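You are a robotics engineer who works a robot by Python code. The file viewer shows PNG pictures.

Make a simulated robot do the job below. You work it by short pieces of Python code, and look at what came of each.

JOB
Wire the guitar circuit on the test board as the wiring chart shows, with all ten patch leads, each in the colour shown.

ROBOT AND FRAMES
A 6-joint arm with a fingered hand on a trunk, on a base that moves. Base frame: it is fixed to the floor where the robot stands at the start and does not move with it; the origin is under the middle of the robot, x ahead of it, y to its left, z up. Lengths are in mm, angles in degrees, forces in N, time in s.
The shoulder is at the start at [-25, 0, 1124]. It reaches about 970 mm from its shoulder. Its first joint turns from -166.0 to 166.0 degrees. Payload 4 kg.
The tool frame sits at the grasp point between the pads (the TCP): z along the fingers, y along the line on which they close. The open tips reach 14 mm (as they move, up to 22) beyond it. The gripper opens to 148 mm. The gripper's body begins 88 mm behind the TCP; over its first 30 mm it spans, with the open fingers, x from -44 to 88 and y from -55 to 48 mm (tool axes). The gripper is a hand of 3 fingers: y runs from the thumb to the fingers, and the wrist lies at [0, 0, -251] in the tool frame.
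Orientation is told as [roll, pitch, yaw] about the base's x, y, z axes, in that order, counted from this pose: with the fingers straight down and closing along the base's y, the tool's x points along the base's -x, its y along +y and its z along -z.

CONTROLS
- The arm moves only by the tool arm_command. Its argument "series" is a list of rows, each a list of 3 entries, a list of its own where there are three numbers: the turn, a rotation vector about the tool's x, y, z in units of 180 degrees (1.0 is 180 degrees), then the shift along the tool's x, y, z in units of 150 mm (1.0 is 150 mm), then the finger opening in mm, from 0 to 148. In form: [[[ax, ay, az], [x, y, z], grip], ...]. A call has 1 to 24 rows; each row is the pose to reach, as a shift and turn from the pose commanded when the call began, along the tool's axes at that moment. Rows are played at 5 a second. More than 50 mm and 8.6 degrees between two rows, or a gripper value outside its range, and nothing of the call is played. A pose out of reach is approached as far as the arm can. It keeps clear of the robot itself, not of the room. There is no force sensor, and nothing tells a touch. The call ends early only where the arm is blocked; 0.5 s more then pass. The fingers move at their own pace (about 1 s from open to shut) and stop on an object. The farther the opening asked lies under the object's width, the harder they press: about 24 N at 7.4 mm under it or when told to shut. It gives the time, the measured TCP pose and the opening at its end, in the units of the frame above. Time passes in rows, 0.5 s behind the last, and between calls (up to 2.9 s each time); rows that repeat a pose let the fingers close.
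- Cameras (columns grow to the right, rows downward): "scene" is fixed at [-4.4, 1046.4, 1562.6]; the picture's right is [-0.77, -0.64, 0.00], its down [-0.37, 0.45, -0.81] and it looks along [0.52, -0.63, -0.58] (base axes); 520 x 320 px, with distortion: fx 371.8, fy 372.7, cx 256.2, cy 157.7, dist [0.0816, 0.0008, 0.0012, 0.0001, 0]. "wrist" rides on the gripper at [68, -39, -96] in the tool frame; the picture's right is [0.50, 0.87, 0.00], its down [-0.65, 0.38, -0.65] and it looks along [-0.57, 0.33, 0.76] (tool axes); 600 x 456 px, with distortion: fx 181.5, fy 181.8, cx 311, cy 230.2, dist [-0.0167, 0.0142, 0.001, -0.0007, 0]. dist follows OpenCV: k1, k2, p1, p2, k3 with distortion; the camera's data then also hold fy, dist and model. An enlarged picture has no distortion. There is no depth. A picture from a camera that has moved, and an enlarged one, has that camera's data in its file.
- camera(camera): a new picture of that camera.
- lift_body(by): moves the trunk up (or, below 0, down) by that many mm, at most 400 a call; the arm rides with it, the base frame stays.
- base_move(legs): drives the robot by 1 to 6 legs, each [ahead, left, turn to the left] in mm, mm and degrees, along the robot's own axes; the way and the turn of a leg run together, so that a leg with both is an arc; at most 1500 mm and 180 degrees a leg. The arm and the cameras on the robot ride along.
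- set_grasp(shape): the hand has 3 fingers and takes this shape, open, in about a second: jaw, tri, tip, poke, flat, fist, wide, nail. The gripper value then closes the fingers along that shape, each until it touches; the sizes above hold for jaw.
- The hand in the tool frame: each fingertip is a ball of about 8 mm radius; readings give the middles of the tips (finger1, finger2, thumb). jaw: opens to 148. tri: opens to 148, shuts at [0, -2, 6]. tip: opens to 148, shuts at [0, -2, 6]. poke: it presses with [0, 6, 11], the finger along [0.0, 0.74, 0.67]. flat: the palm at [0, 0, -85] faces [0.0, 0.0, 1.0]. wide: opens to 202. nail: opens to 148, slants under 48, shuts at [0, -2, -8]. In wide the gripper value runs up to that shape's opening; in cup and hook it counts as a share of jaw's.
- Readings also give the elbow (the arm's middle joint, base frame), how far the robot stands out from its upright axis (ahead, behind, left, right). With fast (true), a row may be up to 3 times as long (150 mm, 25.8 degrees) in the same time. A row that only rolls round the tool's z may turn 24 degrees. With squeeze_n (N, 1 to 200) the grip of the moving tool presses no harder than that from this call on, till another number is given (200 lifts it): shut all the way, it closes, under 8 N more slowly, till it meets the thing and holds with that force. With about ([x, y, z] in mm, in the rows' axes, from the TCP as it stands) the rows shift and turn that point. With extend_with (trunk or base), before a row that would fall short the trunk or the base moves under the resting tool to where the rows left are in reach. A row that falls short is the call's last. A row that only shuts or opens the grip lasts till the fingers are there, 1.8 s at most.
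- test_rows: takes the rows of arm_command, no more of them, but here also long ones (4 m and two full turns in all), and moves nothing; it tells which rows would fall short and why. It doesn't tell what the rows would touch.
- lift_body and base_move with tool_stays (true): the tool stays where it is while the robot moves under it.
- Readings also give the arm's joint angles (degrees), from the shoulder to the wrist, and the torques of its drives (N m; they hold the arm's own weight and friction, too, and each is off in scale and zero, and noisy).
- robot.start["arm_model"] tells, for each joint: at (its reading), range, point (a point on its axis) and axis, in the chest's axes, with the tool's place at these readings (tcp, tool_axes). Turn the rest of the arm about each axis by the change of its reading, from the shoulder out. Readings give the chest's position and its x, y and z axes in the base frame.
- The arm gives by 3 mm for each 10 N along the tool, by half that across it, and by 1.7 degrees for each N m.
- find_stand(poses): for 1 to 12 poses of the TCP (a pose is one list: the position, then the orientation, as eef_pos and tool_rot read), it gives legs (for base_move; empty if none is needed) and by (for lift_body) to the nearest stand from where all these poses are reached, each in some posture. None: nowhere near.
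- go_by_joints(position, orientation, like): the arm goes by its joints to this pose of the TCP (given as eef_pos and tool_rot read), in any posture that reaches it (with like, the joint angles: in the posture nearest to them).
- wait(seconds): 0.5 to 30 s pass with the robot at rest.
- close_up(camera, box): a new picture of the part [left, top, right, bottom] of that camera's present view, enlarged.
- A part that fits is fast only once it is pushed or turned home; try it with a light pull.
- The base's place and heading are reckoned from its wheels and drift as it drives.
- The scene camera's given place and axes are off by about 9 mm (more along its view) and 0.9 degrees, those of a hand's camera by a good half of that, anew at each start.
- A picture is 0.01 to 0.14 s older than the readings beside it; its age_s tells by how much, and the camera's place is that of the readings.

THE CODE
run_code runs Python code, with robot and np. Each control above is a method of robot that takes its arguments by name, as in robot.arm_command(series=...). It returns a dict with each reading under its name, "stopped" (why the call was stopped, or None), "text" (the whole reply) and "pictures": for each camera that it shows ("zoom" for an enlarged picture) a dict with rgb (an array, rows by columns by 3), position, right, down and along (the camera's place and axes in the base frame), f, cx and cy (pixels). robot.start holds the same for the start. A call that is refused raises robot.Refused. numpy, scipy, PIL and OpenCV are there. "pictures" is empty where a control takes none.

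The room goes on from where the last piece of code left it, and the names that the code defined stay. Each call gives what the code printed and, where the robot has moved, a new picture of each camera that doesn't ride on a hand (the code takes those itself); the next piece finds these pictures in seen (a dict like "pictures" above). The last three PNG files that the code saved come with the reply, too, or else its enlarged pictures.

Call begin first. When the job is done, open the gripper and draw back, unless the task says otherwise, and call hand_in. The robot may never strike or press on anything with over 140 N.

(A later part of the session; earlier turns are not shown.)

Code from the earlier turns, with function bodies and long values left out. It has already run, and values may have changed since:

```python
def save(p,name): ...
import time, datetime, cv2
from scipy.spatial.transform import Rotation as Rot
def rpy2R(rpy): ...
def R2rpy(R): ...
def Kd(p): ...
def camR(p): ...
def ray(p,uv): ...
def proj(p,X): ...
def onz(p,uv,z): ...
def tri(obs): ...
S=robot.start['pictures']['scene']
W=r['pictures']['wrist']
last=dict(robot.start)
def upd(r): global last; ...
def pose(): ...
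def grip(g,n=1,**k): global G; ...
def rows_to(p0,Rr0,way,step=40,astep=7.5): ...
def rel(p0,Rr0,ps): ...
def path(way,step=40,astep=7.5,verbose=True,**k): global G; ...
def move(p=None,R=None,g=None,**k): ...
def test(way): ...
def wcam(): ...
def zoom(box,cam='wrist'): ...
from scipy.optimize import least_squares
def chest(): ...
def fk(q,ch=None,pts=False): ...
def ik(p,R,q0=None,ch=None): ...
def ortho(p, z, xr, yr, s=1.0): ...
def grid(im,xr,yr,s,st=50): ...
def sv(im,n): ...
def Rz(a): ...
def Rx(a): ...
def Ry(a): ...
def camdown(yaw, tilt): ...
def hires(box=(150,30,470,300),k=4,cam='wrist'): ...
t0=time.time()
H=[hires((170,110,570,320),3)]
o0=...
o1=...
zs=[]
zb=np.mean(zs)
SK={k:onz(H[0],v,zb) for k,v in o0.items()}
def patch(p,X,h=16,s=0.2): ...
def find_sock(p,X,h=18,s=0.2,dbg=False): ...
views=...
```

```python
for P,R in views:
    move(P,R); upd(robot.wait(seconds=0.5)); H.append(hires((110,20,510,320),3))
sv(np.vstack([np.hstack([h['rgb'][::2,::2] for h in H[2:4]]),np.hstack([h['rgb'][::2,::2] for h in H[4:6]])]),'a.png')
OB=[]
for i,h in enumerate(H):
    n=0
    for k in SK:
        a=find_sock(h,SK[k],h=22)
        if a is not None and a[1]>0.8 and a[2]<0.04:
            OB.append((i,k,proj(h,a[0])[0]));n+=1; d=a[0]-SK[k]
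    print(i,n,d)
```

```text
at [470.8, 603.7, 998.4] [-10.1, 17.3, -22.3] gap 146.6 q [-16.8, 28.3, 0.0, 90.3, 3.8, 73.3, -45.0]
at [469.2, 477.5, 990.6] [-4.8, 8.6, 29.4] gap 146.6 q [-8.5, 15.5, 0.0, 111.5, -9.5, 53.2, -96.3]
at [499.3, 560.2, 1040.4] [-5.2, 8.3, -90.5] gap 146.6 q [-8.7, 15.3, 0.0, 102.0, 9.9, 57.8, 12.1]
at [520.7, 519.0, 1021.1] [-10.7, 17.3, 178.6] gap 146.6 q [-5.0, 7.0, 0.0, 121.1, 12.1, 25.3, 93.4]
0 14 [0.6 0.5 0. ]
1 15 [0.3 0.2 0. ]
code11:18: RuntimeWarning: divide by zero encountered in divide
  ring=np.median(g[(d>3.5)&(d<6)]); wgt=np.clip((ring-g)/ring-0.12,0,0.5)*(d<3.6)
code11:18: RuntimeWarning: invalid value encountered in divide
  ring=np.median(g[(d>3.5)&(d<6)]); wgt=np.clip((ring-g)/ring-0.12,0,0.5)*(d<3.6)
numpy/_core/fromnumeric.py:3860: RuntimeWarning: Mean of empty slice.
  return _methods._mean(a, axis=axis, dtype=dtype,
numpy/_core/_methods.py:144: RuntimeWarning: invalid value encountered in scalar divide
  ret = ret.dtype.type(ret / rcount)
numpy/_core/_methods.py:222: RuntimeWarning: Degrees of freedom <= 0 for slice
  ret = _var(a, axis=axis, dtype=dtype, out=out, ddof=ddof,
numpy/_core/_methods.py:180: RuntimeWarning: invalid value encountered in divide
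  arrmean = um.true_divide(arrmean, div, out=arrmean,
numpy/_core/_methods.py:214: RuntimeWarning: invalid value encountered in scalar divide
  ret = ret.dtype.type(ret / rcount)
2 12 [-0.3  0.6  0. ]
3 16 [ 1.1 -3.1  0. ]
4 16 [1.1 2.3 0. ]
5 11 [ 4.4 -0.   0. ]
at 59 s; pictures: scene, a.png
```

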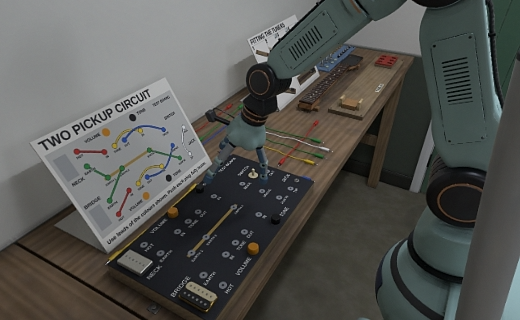

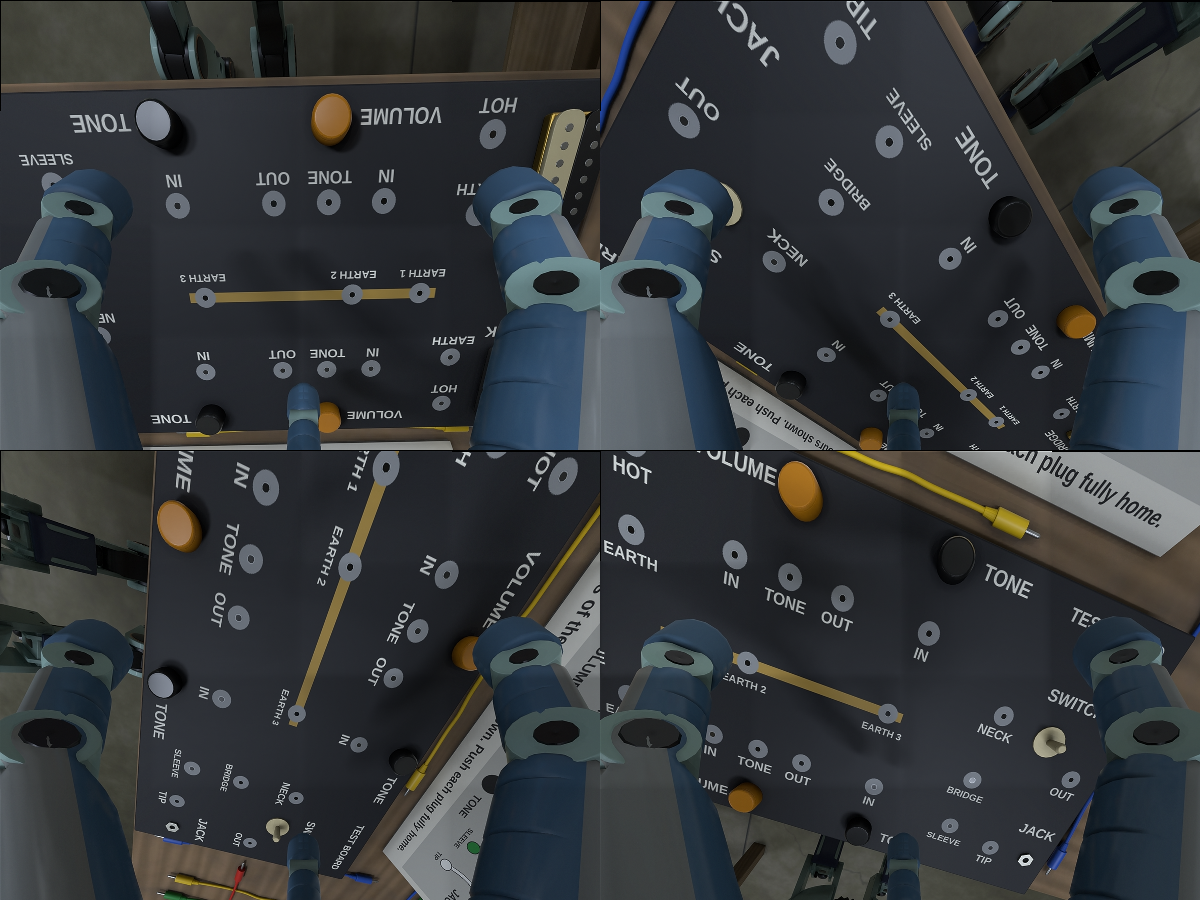

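```python
import warnings; warnings.filterwarnings('ignore')
np.set_printoptions(precision=2,suppress=True,linewidth=170)
for h in H:
    p,R=h['tcp']; print(R.T@(h['position']-p), (R.T@camR(h)).ravel()*100)
names=list(SK)
def corr(h,x,dv=None):
    Rc=camR(h); U,_,Vt=np.linalg.svd(Rc); Rc=U@Vt
    q=dict(h); pos=h['position']+Rc@x[3:6]; Rn=Rc@Rot.from_rotvec(np.radians(x[:3])).as_matrix()
    if dv is not None:
        pos=pos+dv[3:6]; Rn=Rot.from_rotvec(np.radians(dv[:3])).as_matrix()@Rn
    q['position']=pos;q['right'],q['down'],q['along']=Rn.T
    return q
def BA(H,OB,sp=0.5,sr=0.1):
    def un(x): return x[:6],x[6:9],x[9:49].reshape(20,2),x[49:].reshape(-1,6)
    def f(x):
        he,pl,xy,dv=un(x); cs=[corr(h,he,dv[i]) for i,h in enumerate(H)];res=[]
        for i,k,uv in OB:
            a=xy[names.index(k)];X=[a[0],a[1],pl[0]+pl[1]*(a[0]-500)/1e3+pl[2]*(a[1]-550)/1e3]
            res+=list((proj(cs[i],X)[0]-uv)/0.4)
        return np.r_[res,(dv[:,:3]/sr).ravel(),(dv[:,3:]/sp).ravel(),he[:3]/.6,he[3:]/5,pl[1:]/2]
    x0=np.r_[np.zeros(6),zb,0,0,np.array([SK[k][:2] for k in names]).ravel(),np.zeros(6*len(H))]
    s=least_squares(f,x0,loss='soft_l1'); 
    C=np.linalg.inv(s.jac.T@s.jac)
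    print('rms px',np.sqrt(np.mean(s.fun[:2*len(OB)]**2))*.4,'sd',np.sqrt(np.diag(C))[:9])
    return un(s.x)
he,pl,xy,dv=BA(H,OB); print(he,pl);print(dv)
for k,a in zip(names,xy): print(k,a)
```

```text
[ 66.5  -40.31 -95.16] [ 49.92 -65.58 -56.63  86.65  37.67  32.77  -0.15 -65.43  75.63]
[ 67.26 -40.31 -97.48] [ 50.17 -65.4  -56.6   86.51  37.97  32.8    0.04 -65.42  75.62]
[ 66.09 -41.36 -96.73] [ 49.94 -65.58 -56.61  86.63  37.75  32.7   -0.08 -65.37  75.67]
[ 67.27 -39.85 -96.27] [ 50.11 -65.33 -56.76  86.54  38.04  32.61   0.29 -65.46  75.6 ]
[ 67.36 -37.67 -96.51] [ 49.89 -65.57 -56.68  86.66  37.65  32.75  -0.13 -65.46  75.6 ]
[ 66.69 -37.77 -94.92] [ 50.01 -65.41 -56.76  86.59  37.65  32.89  -0.14 -65.6   75.47]
rms px 0.06106284347700054 sd [0.07 0.12 0.23 0.5  1.64 3.58 3.75 1.29 1.28]
[ 0.38  0.06  0.22 -0.34  3.25  3.4 ] [899.58  -0.44  -0.49]
[[-0.02 -0.09 -0.01  0.4   0.16  0.12]
 [ 0.03  0.04  0.01  0.08  0.35 -0.18]
 [-0.02 -0.02  0.01  0.01  0.08 -0.46]
 [ 0.06  0.08 -0.07 -0.27 -0.22  0.22]
 [-0.01  0.03  0.13 -0.92 -0.8  -0.16]
 [ 0.07 -0.05 -0.03  0.33  0.12  0.48]]
TIP [443.6  368.25]
SLEEVE [444.57 419.13]
SWB [496.67 428.5 ]
SWN [559.63 439.82]
SWO [543.56 348.66]
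BTI [444.31 505.34]
BVO [431.91 574.18]
BVT [424.8  613.55]
E3 [511.37 527.56]
E2 [490.14 645.66]
NTI [581.98 530.13]
NVO [569.61 598.97]
NVT [562.53 638.4 ]
NVI [555.46 677.73]
BH [365.88 714.77]
BVI [417.7  652.91]
BE [415.11 723.6 ]
E1 [480.41 699.8 ]
NE [533.19 744.92]
NH [582.46 753.74]
at 59 s; pictures: none, as the robot has not moved
```

```python
SK={k:np.array([a[0],a[1],pl[0]]) for k,a in zip(names,xy)}
def add_obs(h):
    H.append(h); i=len(H)-1; c=corr(h,he); n=0
    for k in SK:
        uv=proj(c,SK[k])[0]
        if not(20<uv[0]<c['rgb'].shape[1]-20 and 20<uv[1]<c['rgb'].shape[0]-20): continue
        a=find_sock(c,SK[k],h=18)
        if a is not None and a[1]>0.8 and a[2]<0.04:
            OB.append((i,k,proj(c,a[0])[0]));n+=1; d=a[0]-SK[k]
    print(i,n,d if n else None)
views=[((520,500,1000),camdown(-150,42)),((480,480,1010),camdown(-90,45)),((450,480,1030),camdown(100,40))]
for P,R in views: print(ik(np.array(P),R))
move(*views[0]); upd(robot.wait(seconds=0.5)); add_obs(hires((150,60,470,320),3))
move(*views[1]); upd(robot.wait(seconds=0.5)); add_obs(hires((150,60,470,320),3))
move((450,480,1030),camdown(0,0))
move(*views[2]); upd(robot.wait(seconds=0.5)); add_obs(hires((150,60,470,320),3))
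he,pl,xy,dv=BA(H,OB); print(he,pl);print(dv)
sv(np.hstack([h['rgb'][::2,::2] for h in H[-3:]]),'a.png')
```

```text
(array([  2.64,   6.56,   0.  , 138.88, 127.38,  20.26, -27.12]), 1.0603837662468694e-12)
(array([ 19.88,  18.41,   0.  , 118.45,  55.17,  62.12, -19.93]), 1.09408181975127e-13)
(array([-27.42,  16.78,   0.  , 113.96, 138.29, -69.63,  81.24]), 4.081151797765351e-13)
at [517.7, 499.1, 999.2] [-24.0, 35.4, 172.1] gap 146.6 q [2.3, 6.5, 0.0, 139.1, 129.2, 20.0, -28.8]
6 11 [1.63 1.19 0.  ]
at [483.6, 481.2, 1011.2] [-26.3, 37.5, -129.1] gap 146.6 q [19.7, 18.6, 0.0, 117.9, 55.0, 61.9, -19.4]
7 13 [ 1.56 -0.46  0.  ]
at [446.8, 478.3, 1028.7] [0.6, -0.1, -30.1] gap 146.6 q [-5.2, 4.9, 0.0, 119.3, -0.5, 47.7, -45.7]
at [451.1, 481.3, 1029.6] [-22.4, 34.1, 63.3] gap 146.6 q [-27.3, 17.2, 0.0, 113.2, -41.5, 70.1, -99.3]
8 7 [ 0.86 -1.21  0.  ]
rms px 0.06256122260595885 sd [0.05 0.07 0.17 0.33 0.43 1.52 1.4  1.13 1.1 ]
[ 0.37  0.06  0.17 -0.58  3.82  3.08] [900.25  -0.16  -0.81]
[[-0.02 -0.1  -0.01  0.5   0.14  0.17]
 [ 0.02  0.04  0.01  0.11  0.3  -0.2 ]
 [-0.03 -0.02  0.01  0.02  0.06 -0.37]
 [ 0.04  0.08 -0.07 -0.08 -0.57  0.29]
 [-0.    0.    0.14 -0.4  -0.56 -0.14]
 [ 0.04 -0.1  -0.03  1.25  0.03  0.63]
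 [ 0.01 -0.    0.   -0.06 -0.3  -0.8 ]
 [ 0.02  0.05  0.01 -0.44  0.46  0.55]
 [ 0.04  0.02  0.01 -0.17  0.19 -0.14]]
at 71 s; pictures: scene, a.png
```

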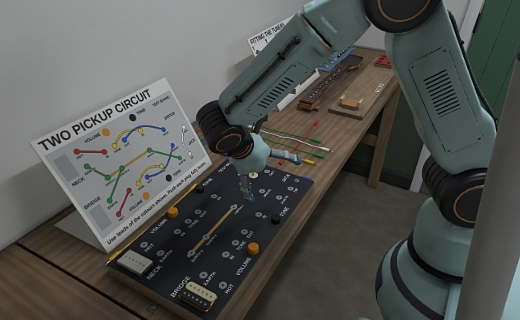

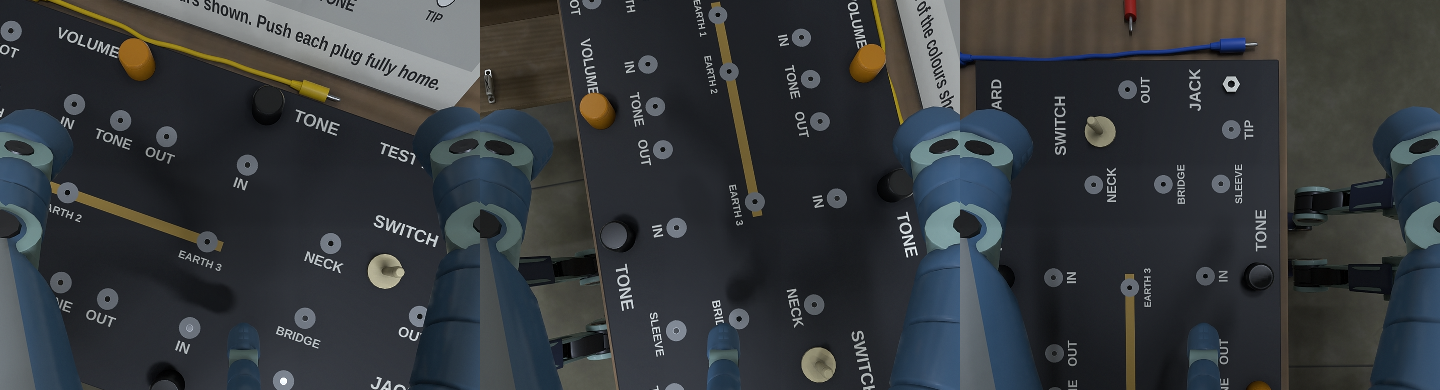

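```python
SK={k:np.array([a[0],a[1],900.3]) for k,a in zip(names,xy)}
ZB=900.3
def shot(box=(150,30,470,300),k=3):
    return corr(hires(box,k),he)
move((480,400,1060),camdown(9,10))
move((540,160,980),camdown(9,25)); upd(robot.wait(seconds=0.5))
L1=shot((110,20,510,320)); save(L1,'a.png')
move((640,200,1000),camdown(-20,10)); upd(robot.wait(seconds=0.5))
L2=shot((110,20,510,320)); save(L2,'b.png')
```

```text
at [480.7, 401.1, 1058.8] [-5.2, 8.4, -21.2] gap 146.6 q [5.9, 11.4, 0.0, 104.4, -0.6, 66.3, -66.0]
at [541.1, 157.5, 979.6] [-12.9, 21.9, -23.5] gap 146.6 q [29.0, 41.9, 0.0, 70.7, -8.2, 83.1, -87.2]
at [638.6, 200.1, 999.9] [-5.1, 8.8, -50.6] gap 146.6 q [27.2, 44.3, 0.0, 58.7, 3.9, 80.4, -59.3]
at 78 s; pictures: scene, a.png, b.png
```

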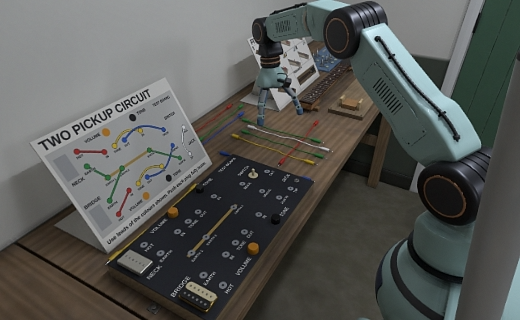

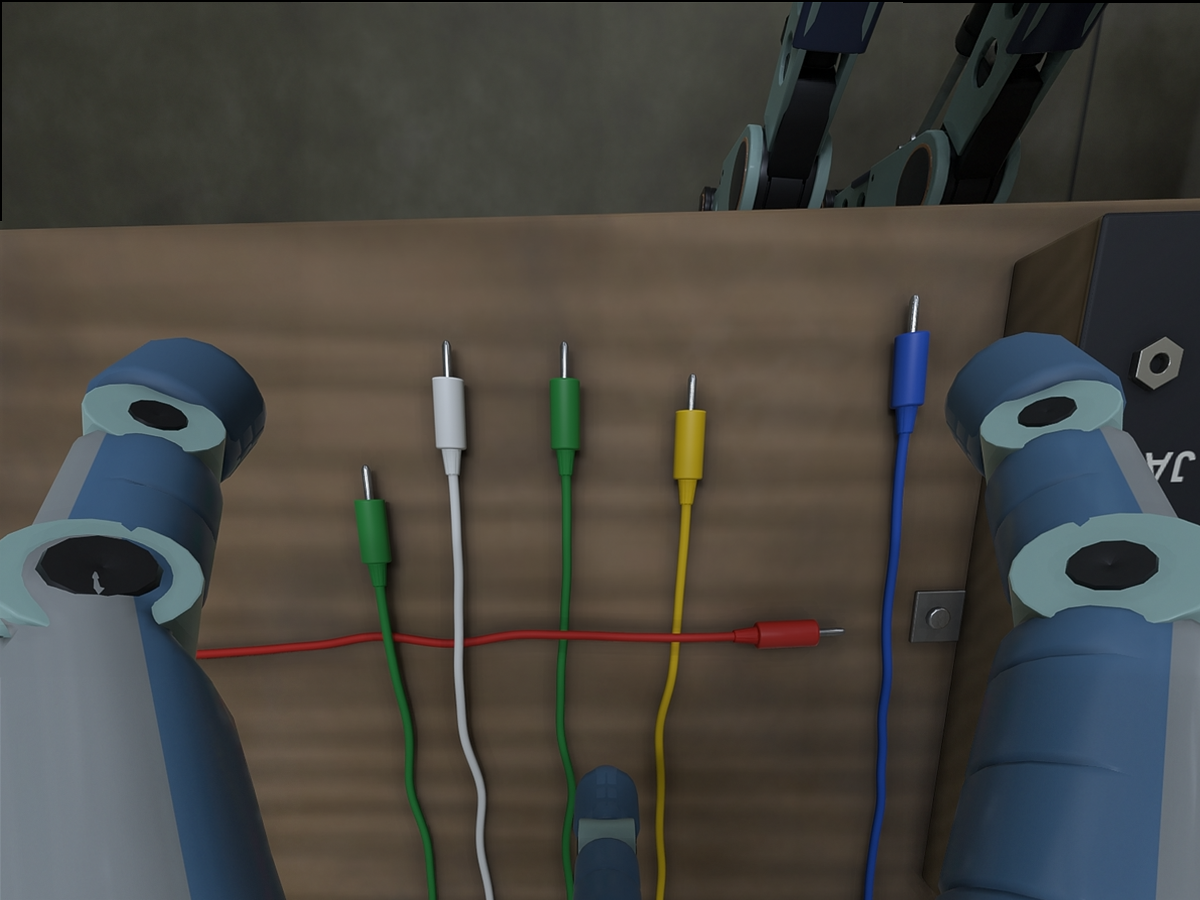

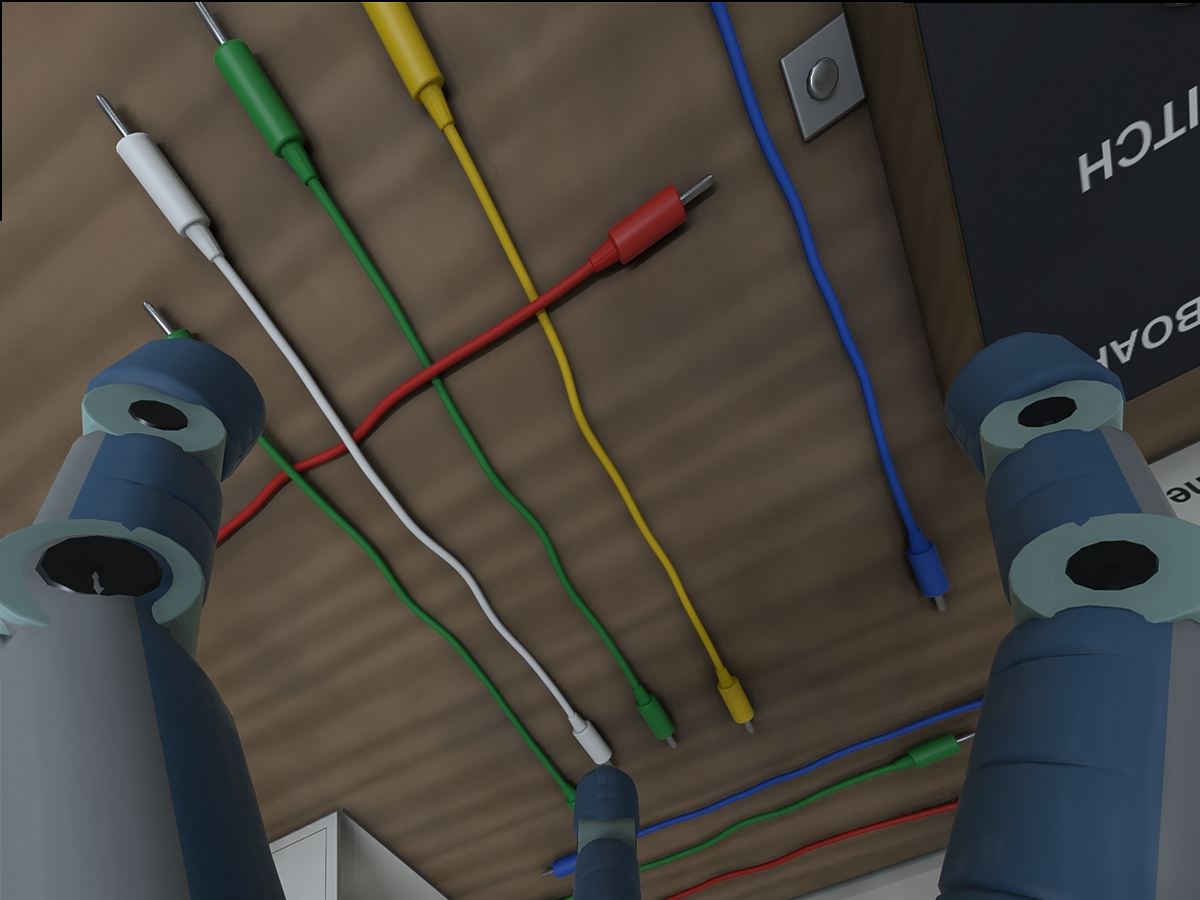

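```python
for n,a,b in [('white tip',(446,342),(98,96)),('white relief end',(453,474),(217,257)),('red tip',(844,631),(712,177)),('green1 tip',(365,465),(145,303)),('bracket corner',(910,641),(805,142)),('bracket c2',(915,591),(780,61)),('red relief',(736,636),(594,264)),('green rel',(567,475),(311,180))]:
    X,e=tri([(L1,a),(L2,b)]);print(n,X,np.array(e))
xr,yr=(430,700),(20,320)
sv(grid(ortho(L1,860,xr,yr,.25),xr,yr,.25,20),'a.png')
xr,yr=(430,950),(-50,420)
sv(grid(ortho(L2,860,xr,yr,.5),xr,yr,.5,50),'b.png')
```

```text
white tip [473.89  86.36 867.7 ] [0.38 0.38]
white relief end [522.08  92.56 866.44] [0.45 0.45]
red tip [562.43 269.17 865.63] [0.34 0.34]
green1 tip [524.11  56.4  865.27] [0.54 0.54]
bracket corner [563.68 303.32 859.65] [0.44 0.44]
bracket c2 [540.7  298.81 859.64] [0.17 0.17]
red relief [571.78 221.75 866.77] [0.48 0.48]
green rel [515.47 138.57 867.5 ] [0.61 0.61]
at 78 s; pictures: a.png, b.png
```

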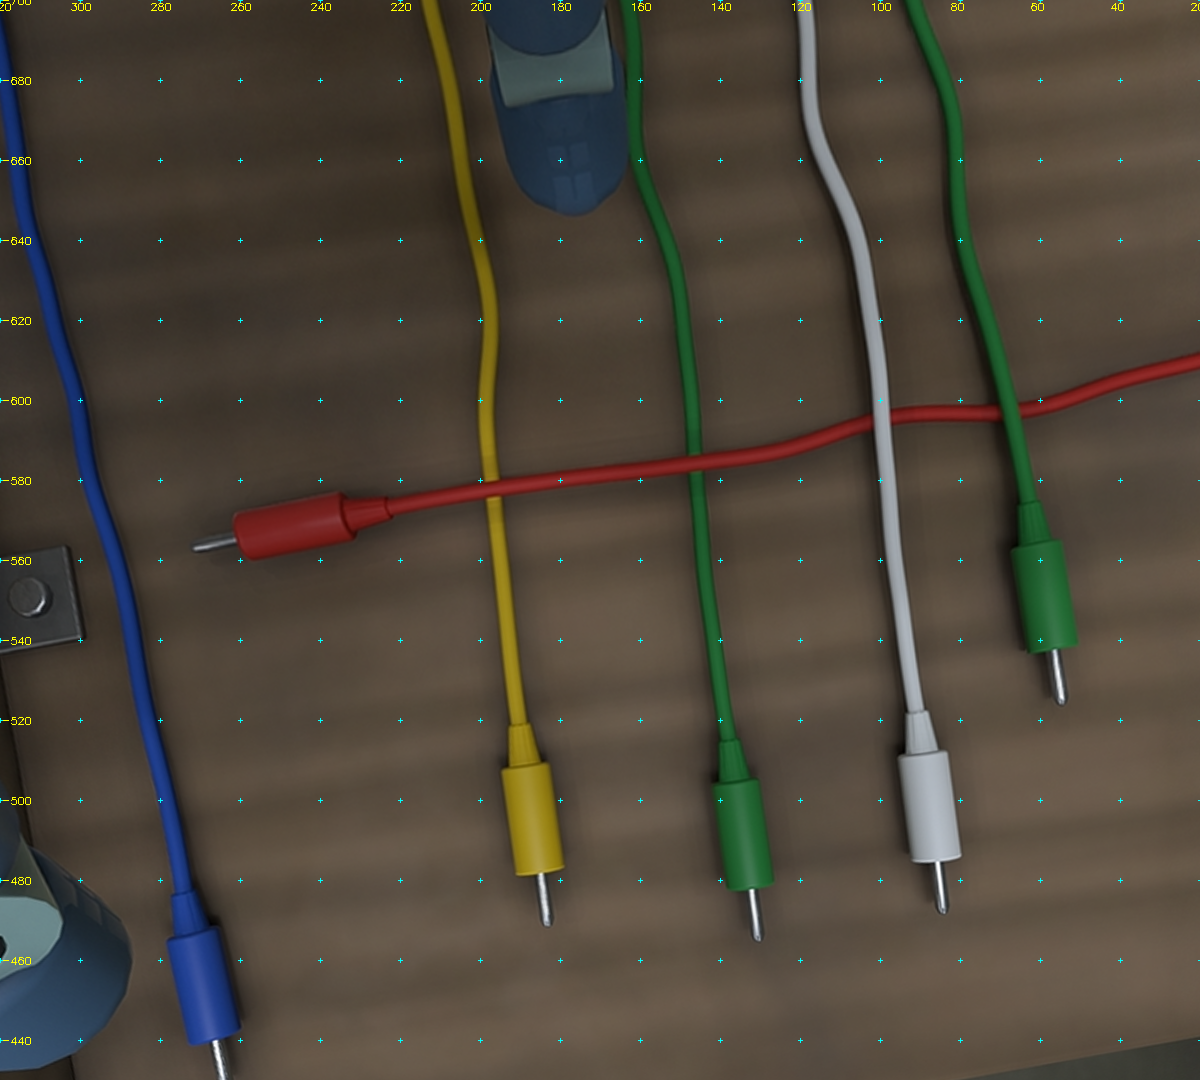

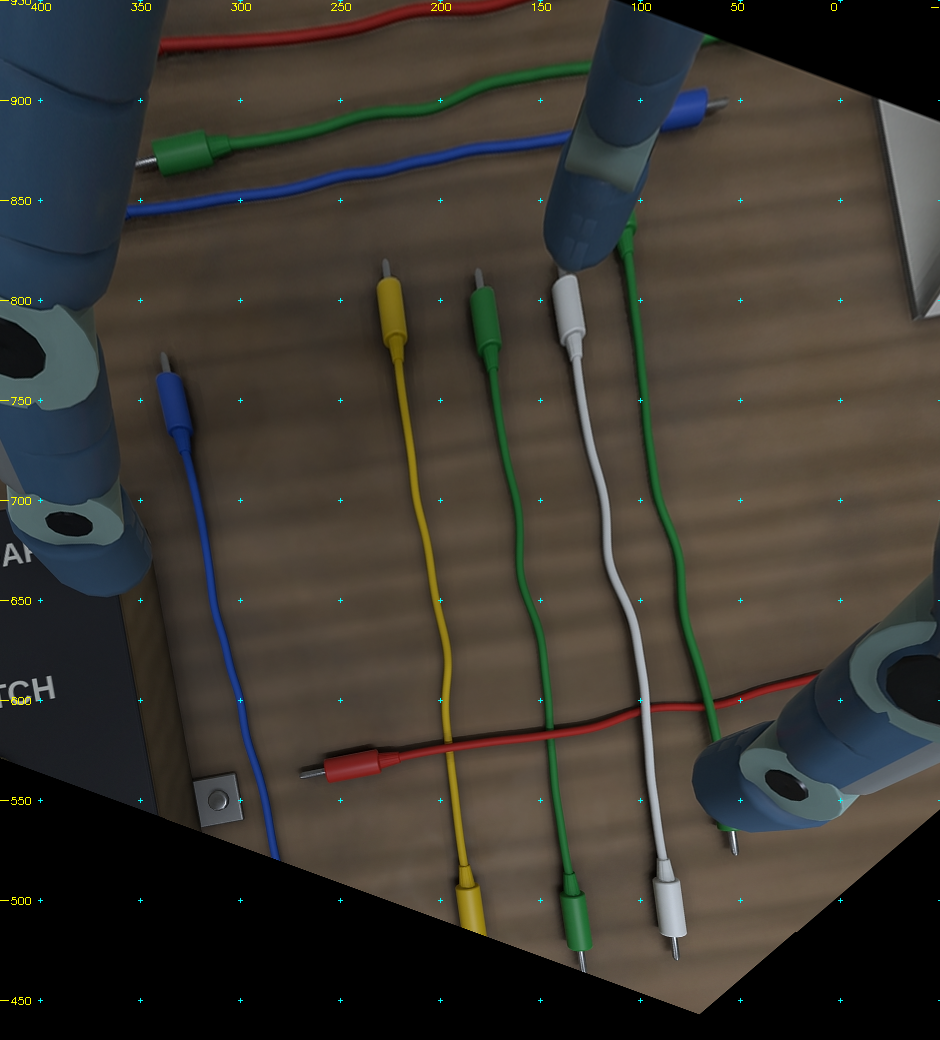

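```python
move((560,200,1020),camdown(9,0))
def totool(h):
    q=dict(h); p,R=h['tcp']
    Rc=np.array([[0.5,-0.6549,-0.5667],[0.866,0.3781,0.3272],[0,-0.6544,0.7562]]); U,_,Vt=np.linalg.svd(Rc); Rc=U@Vt
    q['position']=np.array([68.,-39.2,-96]);q['right'],q['down'],q['along']=Rc.T
    return corr(q,he)
grip(16,4); print(last['fingertips'])
F1=hires((130,150,490,400),3); save(F1,'a.png')
grip(36,4); print(last['fingertips'])
F2=hires((130,150,490,400),3); save(F2,'b.png')
print(np.mean([h['tcp'][1].T@(h['position']-h['tcp'][0]) for h in H],0))
print(np.mean([h['tcp'][1].T@camR(h) for h in H],0)*100)
for F in (F1,F2):
    T=totool(F); print(proj(T,F['tips']))
```

```text
at [559.0, 201.8, 1021.9] [-0.2, -0.2, -20.7] gap 146.6 q [29.7, 23.6, 0.0, 92.5, 4.4, 57.0, -92.4]
[[13.5, 7.3, 6.5], [-13.1, 8.1, 5.5], [-0.3, -16.3, 5.9]]
[[22.2, 12.9, 6.1], [-22.8, 13.9, 5.8], [-0.4, -26.1, 6.4]]
[ 67.23 -39.37 -96.17]
[[ 50.01 -65.51 -56.64]
 [ 86.6   37.77  32.77]
 [ -0.08 -65.44  75.62]]
[[604.6  165.39]
 [547.47 248.13]
 [481.03 167.79]]
[[649.02 147.57]
 [548.01 279.83]
 [439.95 147.71]]
at 84 s; pictures: scene, a.png, b.png
```

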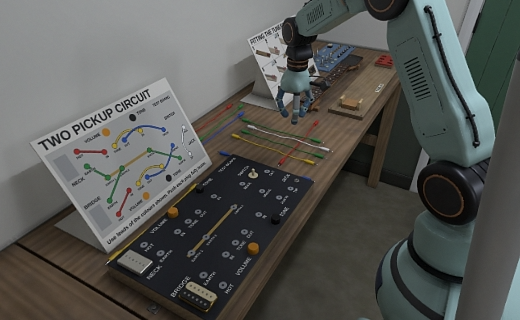

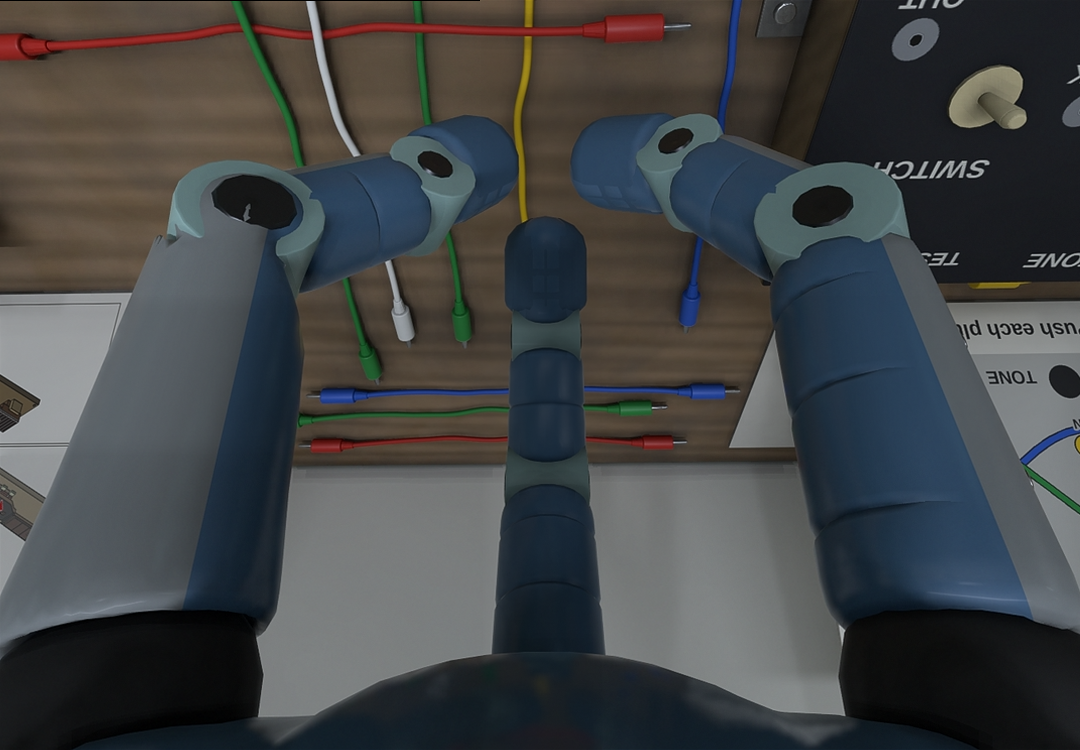

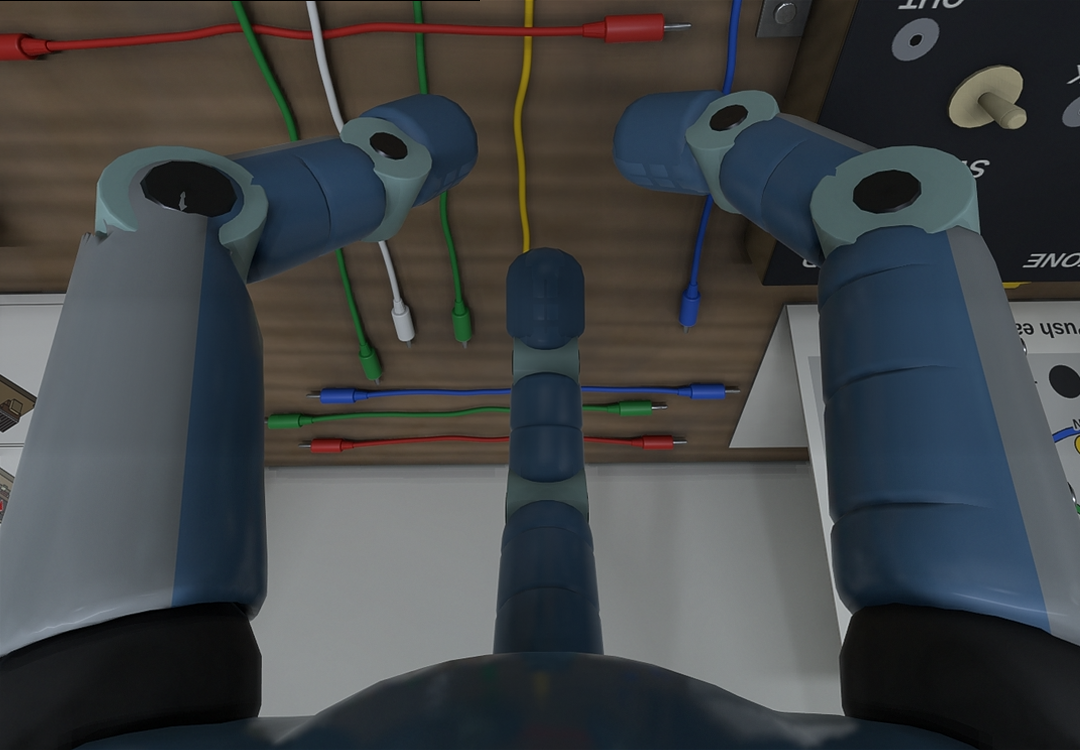

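```python
def onplane(p,uv,n,d):
    o,v=ray(p,uv); return o+v*(d-o@n)/(v@n)
for F,pts in ((F1,[(434,164),(254,201),(675,141),(822,205)]),(F2,[(389,145),(189,187),(728,117),(887,190)])):
    T=totool(F)
    for uv in pts[:2]: print('thumb',onplane(T,uv,np.array([1.,0,0]),9))
    for uv in pts[2:]:
        X=onplane(T,uv,np.array([.5,-.866,0]),9); print('f1 r,z',X@[.866,.5,0],X[2])
def pickR(az,th,top='thumb'):
    # az: direction in which the pin points; th: tilt of the fingers toward the pin
    a=np.array([np.cos(np.radians(az)),np.sin(np.radians(az)),0]);up=np.array([0,0,1.])
    t=np.radians(th); z=a*np.sin(t)-up*np.cos(t); y=-(a*np.cos(t)+up*np.sin(t)); x=np.cross(y,z)
    R=np.stack([x,y,z],1)
    if top=='f1': R=R@Rz(-120)
    if top=='f2': R=R@Rz(120)
    return R
R=pickR(0,45,'f1'); print(R@[.866,.5,0])
def iks(p,R,ch=None):
    out=[]
    for s5,s6,s7 in [(0,60,-90),(0,60,90),(100,60,0),(-100,60,0),(0,-40,90),(0,-40,-90),(100,-60,0),(-100,-60,0)]:
        q,e=ik(np.array(p,float),R,[0,20,0,90,s5,s6,s7],ch)
        if e<1 and not any(np.abs(q-o).max()<2 for o in out): out.append(q)
    return out
for nm,P,az in [('near green1',(555,60,868),188),('far green1',(840,108,868),8),('near white',(505,90,868),188),('far white',(790,135,868),8),('red',(569,238,868),100),('board',(500,480,908),-80)]:
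    for top in ('thumb','f1'):
        print(nm,top,[q.round() for q in iks(P,pickR(az,45,top))])
```

```text
thumb [  9.   -27.99 -14.43]
thumb [  9.   -48.74 -39.48]
f1 r,z 31.934157787775323 -10.125666649235058
f1 r,z 46.52825656916696 -39.201865395096156
thumb [  9.   -36.15 -14.84]
thumb [  9.   -55.65 -41.29]
f1 r,z 41.634246655877035 -10.37819936973439
f1 r,z 53.67292303916892 -40.93081144722054
[ 0.71 -0.    0.71]
near green1 thumb []
near green1 f1 []
far green1 thumb [array([  35.,   66.,    0.,   51., -118.,  -30.,  -80.]), array([ 35.,  66.,   0.,  51.,  62.,  30., 100.])]
far green1 f1 [array([ 35.,  66.,   0.,  52.,  62.,  30., -20.]), array([  35.,   66.,    0.,   51., -118.,  -30.,  160.])]
near white thumb [array([ 32.,  66.,   0.,  51., -18.,  96., -28.])]
near white f1 [array([  32.,   66.,    0.,   51.,  -18.,   96., -148.]), array([ 32.,  66.,   0.,  51., 162., -96.,  32.])]
far white thumb [array([  34.,   56.,    0.,   73.,  -98.,  -26., -103.]), array([34., 56.,  0., 73., 82., 26., 77.])]
far white f1 [array([ 34.,  56.,   0.,  73.,  82.,  26., -43.]), array([ 34.,  56.,   0.,  73., -98., -26., 137.])]
red thumb [array([39., 58.,  0., 70., 37., 83., 32.]), array([  39.,   58.,    0.,   70., -143.,  -83., -148.])]
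red f1 [array([ 39.,  58.,   0.,  70.,  37.,  83., -88.]), array([  39.,   58.,    0.,   70., -143.,  -83.,   92.])]
board thumb [array([-25.,  37.,   0., 106., -50.,  64., -30.]), array([-25.,  37.,   0., 106., 130., -64., 150.])]
board f1 [array([ -25.,   37.,    0.,  106.,  -50.,   64., -150.]), array([-25.,  37.,   0., 106., 130., -64.,  30.])]
at 84 s; pictures: none, as the robot has not moved
```

```python
ZT=860.3
move((800,150,970),camdown(9,-10),148); upd(robot.wait(seconds=0.5))
L3=shot((130,20,490,300)); save(L3,'a.png')
xr,yr=(720,1020),(-20,420)
sv(grid(ortho(L3,866,xr,yr,.4),xr,yr,.4,20),'b.png')
```

```text
!! stop None err [-22.8   4.5   5.9] 0.7
t: 86.2
eef_pos: [777.2, 154.5, 975.9]
tool_rot: [4.7, -8.1, -21.5]
finger_gap: 147.7
shape: jaw
fingertips: [[71.1, 41.3, 5.5], [-70.2, 41.8, 6.4], [0.1, -81.6, 5.6]]
joint angles: [28.4, 69.0, 0.0, 13.2, 8.1, 82.8, -88.4]
joint torques: [2.75, -27.18, 0.31, -7.98, 0.06, -0.17, -0.08]
elbow: [410.9, 260.9, 1174.8]
out of reach, approached as far as the arm can: row 7 (row 7: the arm is stretched; short by 27.0 mm and 1.0 degrees)
joints allow a turn about the tool's z of: [260.0, -80.0]
trunk travel left (down, up): [-274.0, 43.0]
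robot x, y, heading: [83.4, 384.8, 8.7]
stands out: [743.0, 279.0, 344.0, 416.0]
chest position: [26.3, 376.4, 1127.0]
chest axes: [[0.9794, 0.1508, -0.1343], [-0.1522, 0.9884, 0.0001], [0.1327, 0.0203, 0.9909]]
at 87 s; pictures: scene, a.png, b.png
```

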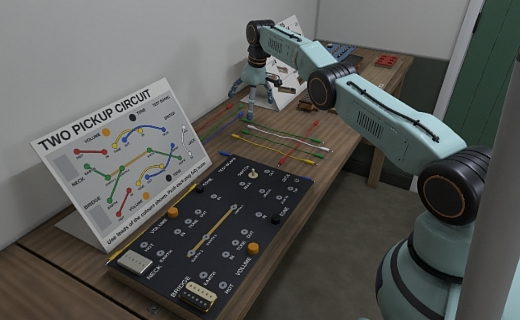

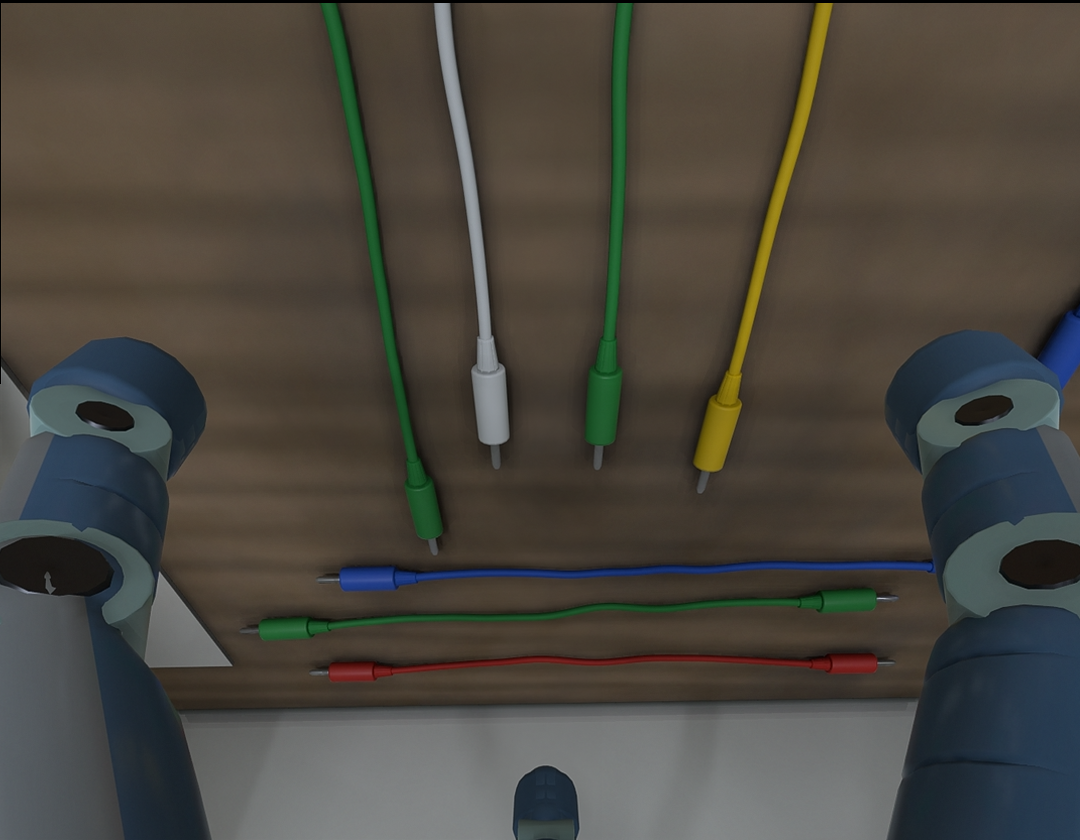

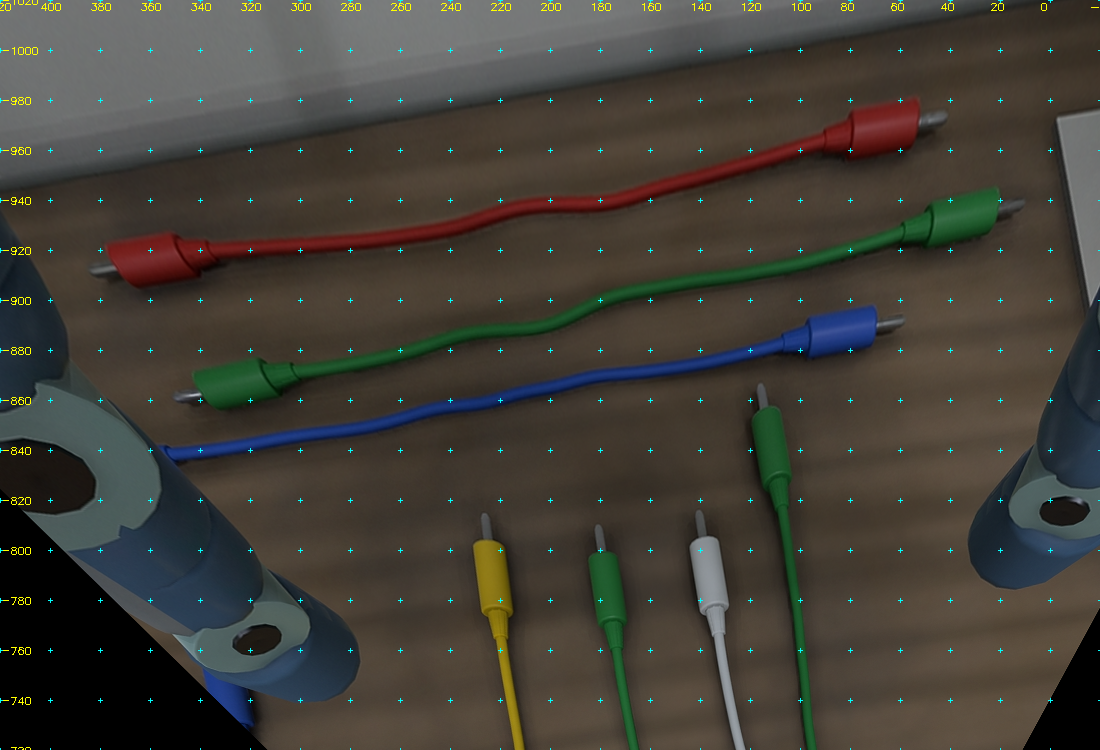

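```python
C0,C1=corr(H[0],he),corr(H[1],he)
cor=[onz(C0,uv,ZB) for uv in [(124,107),(1155,79),(225,542)]]+[onz(C1,(988,231),ZB),onz(C1,(884,698),ZB)]
print(np.array(cor))
print('chart bottom',onz(C0,(300,562),ZT+2),onz(C1,(803,720),ZT+2))
# calibrate scene camera on sockets
Sh=hires((100,140,330,320),4,'scene'); save(Sh,'a.png')
for nm,a,b in [('tone B',(534,146),(322,304)),('tone N',(511,522),(428,694)),('vol N',(676,519),None)]:
    if b: print(nm,tri([(C0,a),(C1,b)]))
print('volB',onz(C1,(568,298),ZB+16),'volN',onz(C0,(676,519),ZB+16),'switch base',onz(C0,(298,400),ZB+2),'jack',onz(C0,(188,200),ZB+3))
print('switch tip',tri([(C0,(290,417)),(corr(F1,he),(1015,119))]))
print('bench edge',onz(C1,(0,219),ZT),onz(C1,(1023,186),ZT),onz(L1,(0,230),ZT))
print(proj(Sh,[SK[k] for k in names]).round())
```

```text
[[411.16 298.56 900.3 ]
 [322.68 785.02 900.3 ]
 [682.78 347.17 900.3 ]
 [323.53 785.68 900.3 ]
 [596.29 836.14 900.3 ]]
chart bottom [733.4  394.79 862.3 ] [661.19 810.32 862.3 ]
tone B (array([397.12, 496.34, 914.04]), [0.025718242386309986, 0.025718242386186852])
tone N (array([628.03, 538.43, 909.  ]), [0.5007510846941955, 0.5007510846940953])
volB [377.96 604.75 916.3 ] volN [602.49 641.   916.3 ] switch base [559.79 391.44 902.3 ] jack [450.14 329.11 903.3 ]
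switch tip (array([560.94, 390.7 , 920.76]), [0.10906391088766879, 0.10906391088762514])
bench edge [388.99 311.65 860.3 ] [297.63 817.14 860.3 ] [460.03 -83.44 860.3 ]
[[752. 173.]
 [707. 209.]
 [639. 185.]
 [561. 156.]
 [659. 106.]
 [627. 277.]
 [571. 346.]
 [536. 389.]
 [527. 250.]
 [419. 367.]
 [448. 207.]
 [386. 268.]
 [347. 306.]
 [306. 347.]
 [488. 554.]
 [498. 435.]
 [411. 515.]
 [362. 429.]
 [241. 431.]
 [176. 398.]]
at 87 s; pictures: a.png
```

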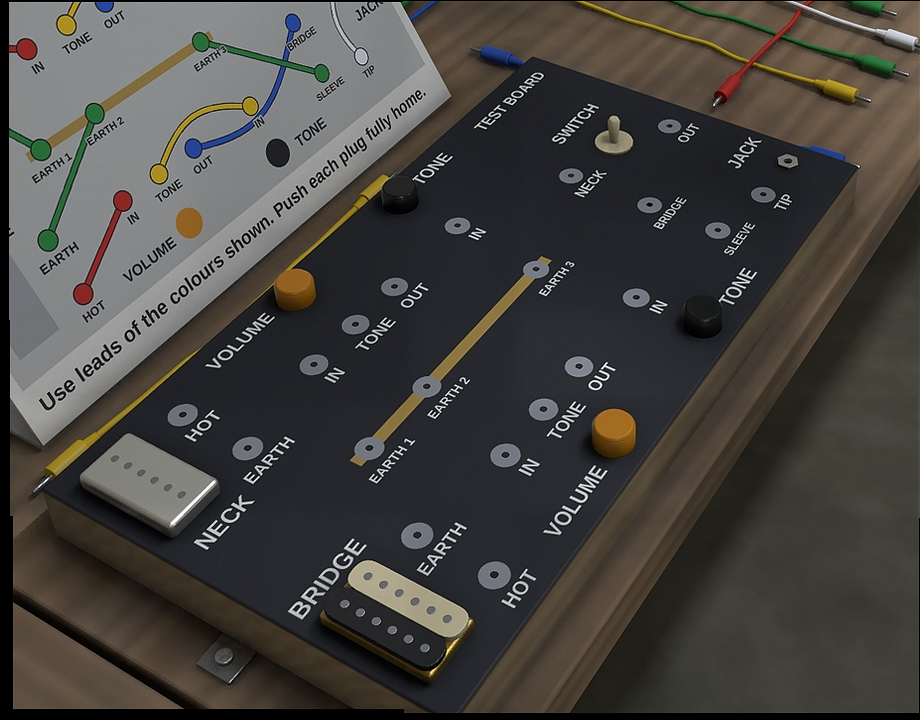

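```python
def pnp(c,obs):
    # obs: list of (X,uv); returns corrected camera and params (world-axes rot, shift)
    X=np.array([o[0] for o in obs]);U=np.array([o[1] for o in obs])
    f=lambda x:np.r_[(proj(corr(c,np.zeros(6),x),X)-U).ravel()/.2,x[:3]/3,x[3:]/30]
    s=least_squares(f,np.zeros(6),loss='soft_l1')
    return corr(c,np.zeros(6),s.x),s.x,np.sqrt(np.mean(s.fun[:-6]**2))*.2
man={'TIP':(763,195),'SWO':(670,126),'NH':(182,415),'BH':(493,575),'NTI':(457,225),'E2':(426,386),'BTI':(636,297)}
c,x,e=pnp(Sh,[(SK[k],np.array(v,float)) for k,v in man.items()]);print(x,e)
obs=[]
for k in SK:
    a=find_sock(c,SK[k]); obs.append((SK[k],proj(c,a[0])[0]))
c,x,e=pnp(Sh,obs);print(x,e); SCX=x
def scam(h): return corr(h,np.zeros(6),SCX)
S2=scam(S)
BU=np.array([682.78-411.16,347.17-298.56,0]);BU/=np.linalg.norm(BU); BV=np.array([-BU[1],BU[0],0]); BO=np.array([411.16,298.56,0])
BAZ=np.degrees(np.arctan2(BU[1],BU[0])); print(BAZ)
def toB(X): X=np.array(X,float); return np.stack([(X-BO)@BU,(X-BO)@BV,X[...,2]],-1)
def frB(u,v,z=ZB): return BO+u*BU+v*BV+np.array([0,0,z])
print('corners',toB(cor))
cb=[onz(S2,(211,165),ZT+1),onz(S2,(110,252),ZT+1)];print(toB(cb),toB([[733.4,394.79,862.3],[661.19,810.32,862.3]]))
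print('top R',toB(onplane(S2,(165,78),BV,np.array([733.4,394.79,862.3])@BV)),'top L',toB(onplane(S2,(29,143),BV,np.array([661.19,810.32,862.3])@BV)))
for k in SK: print(k,toB(SK[k]))
print('tuner chart', toB(onz(S2,(280,111),ZT)),toB(onz(S2,(240,100),ZT)), toB(onplane(S2,(248,39),BV,onz(S2,(280,111),ZT)@BV)))
print('wall',toB([[948,400,860],[1015,0,860]]))
```

```text
[-0.72 -0.43  0.72 -0.15 -2.12 -2.82] 0.30775211838529454
[-0.73 -0.38  0.61  0.89 -0.67 -2.26] 0.06097482166272571
10.146426560498833
corners [[  0.    -0.   900.3 ]
 [ -1.4  494.44 900.3 ]
 [275.93   0.   900.3 ]
 [ -0.45 494.94 900.3 ]
 [276.94 496.56 900.3 ]]
[[334.81  41.98 861.3 ]
 [332.76 450.86 861.3 ]] [[334.15  37.96 862.3 ]
 [336.27 459.71 862.3 ]]
top R [ 482.99   37.96 1122.04] top L [ 479.39  459.71 1125.88]
TIP [ 44.87  62.53 900.3 ]
SLEEVE [ 54.77 112.44 900.3 ]
SWB [107.67 112.52 900.3 ]
SWN [171.61 112.62 900.3 ]
SWO [139.81  25.72 900.3 ]
BTI [ 69.61 197.34 900.3 ]
BVO [ 69.46 267.28 900.3 ]
BVT [ 69.38 307.28 900.3 ]
E3 [139.51 207.46 900.3 ]
E2 [139.31 327.42 900.3 ]
NTI [209.47 197.6  900.3 ]
NVO [209.37 267.56 900.3 ]
NVT [209.3  307.57 900.3 ]
NVI [209.23 347.54 900.3 ]
BH [ 29.13 417.22 900.3 ]
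BVI [ 69.29 347.26 900.3 ]
BE [ 79.13 417.28 900.3 ]
E1 [139.23 382.42 900.3 ]
NE [199.09 417.57 900.3 ]
NH [249.11 417.59 900.3 ]
tuner chart [ 314.8  -403.45  860.3 ] [ 507.48 -406.17  860.3 ] [ 462.91 -403.45 1123.81]
wall [[ 546.31    5.28  860.  ]
 [ 541.8  -400.27  860.  ]]
at 87 s; pictures: none, as the robot has not moved
```

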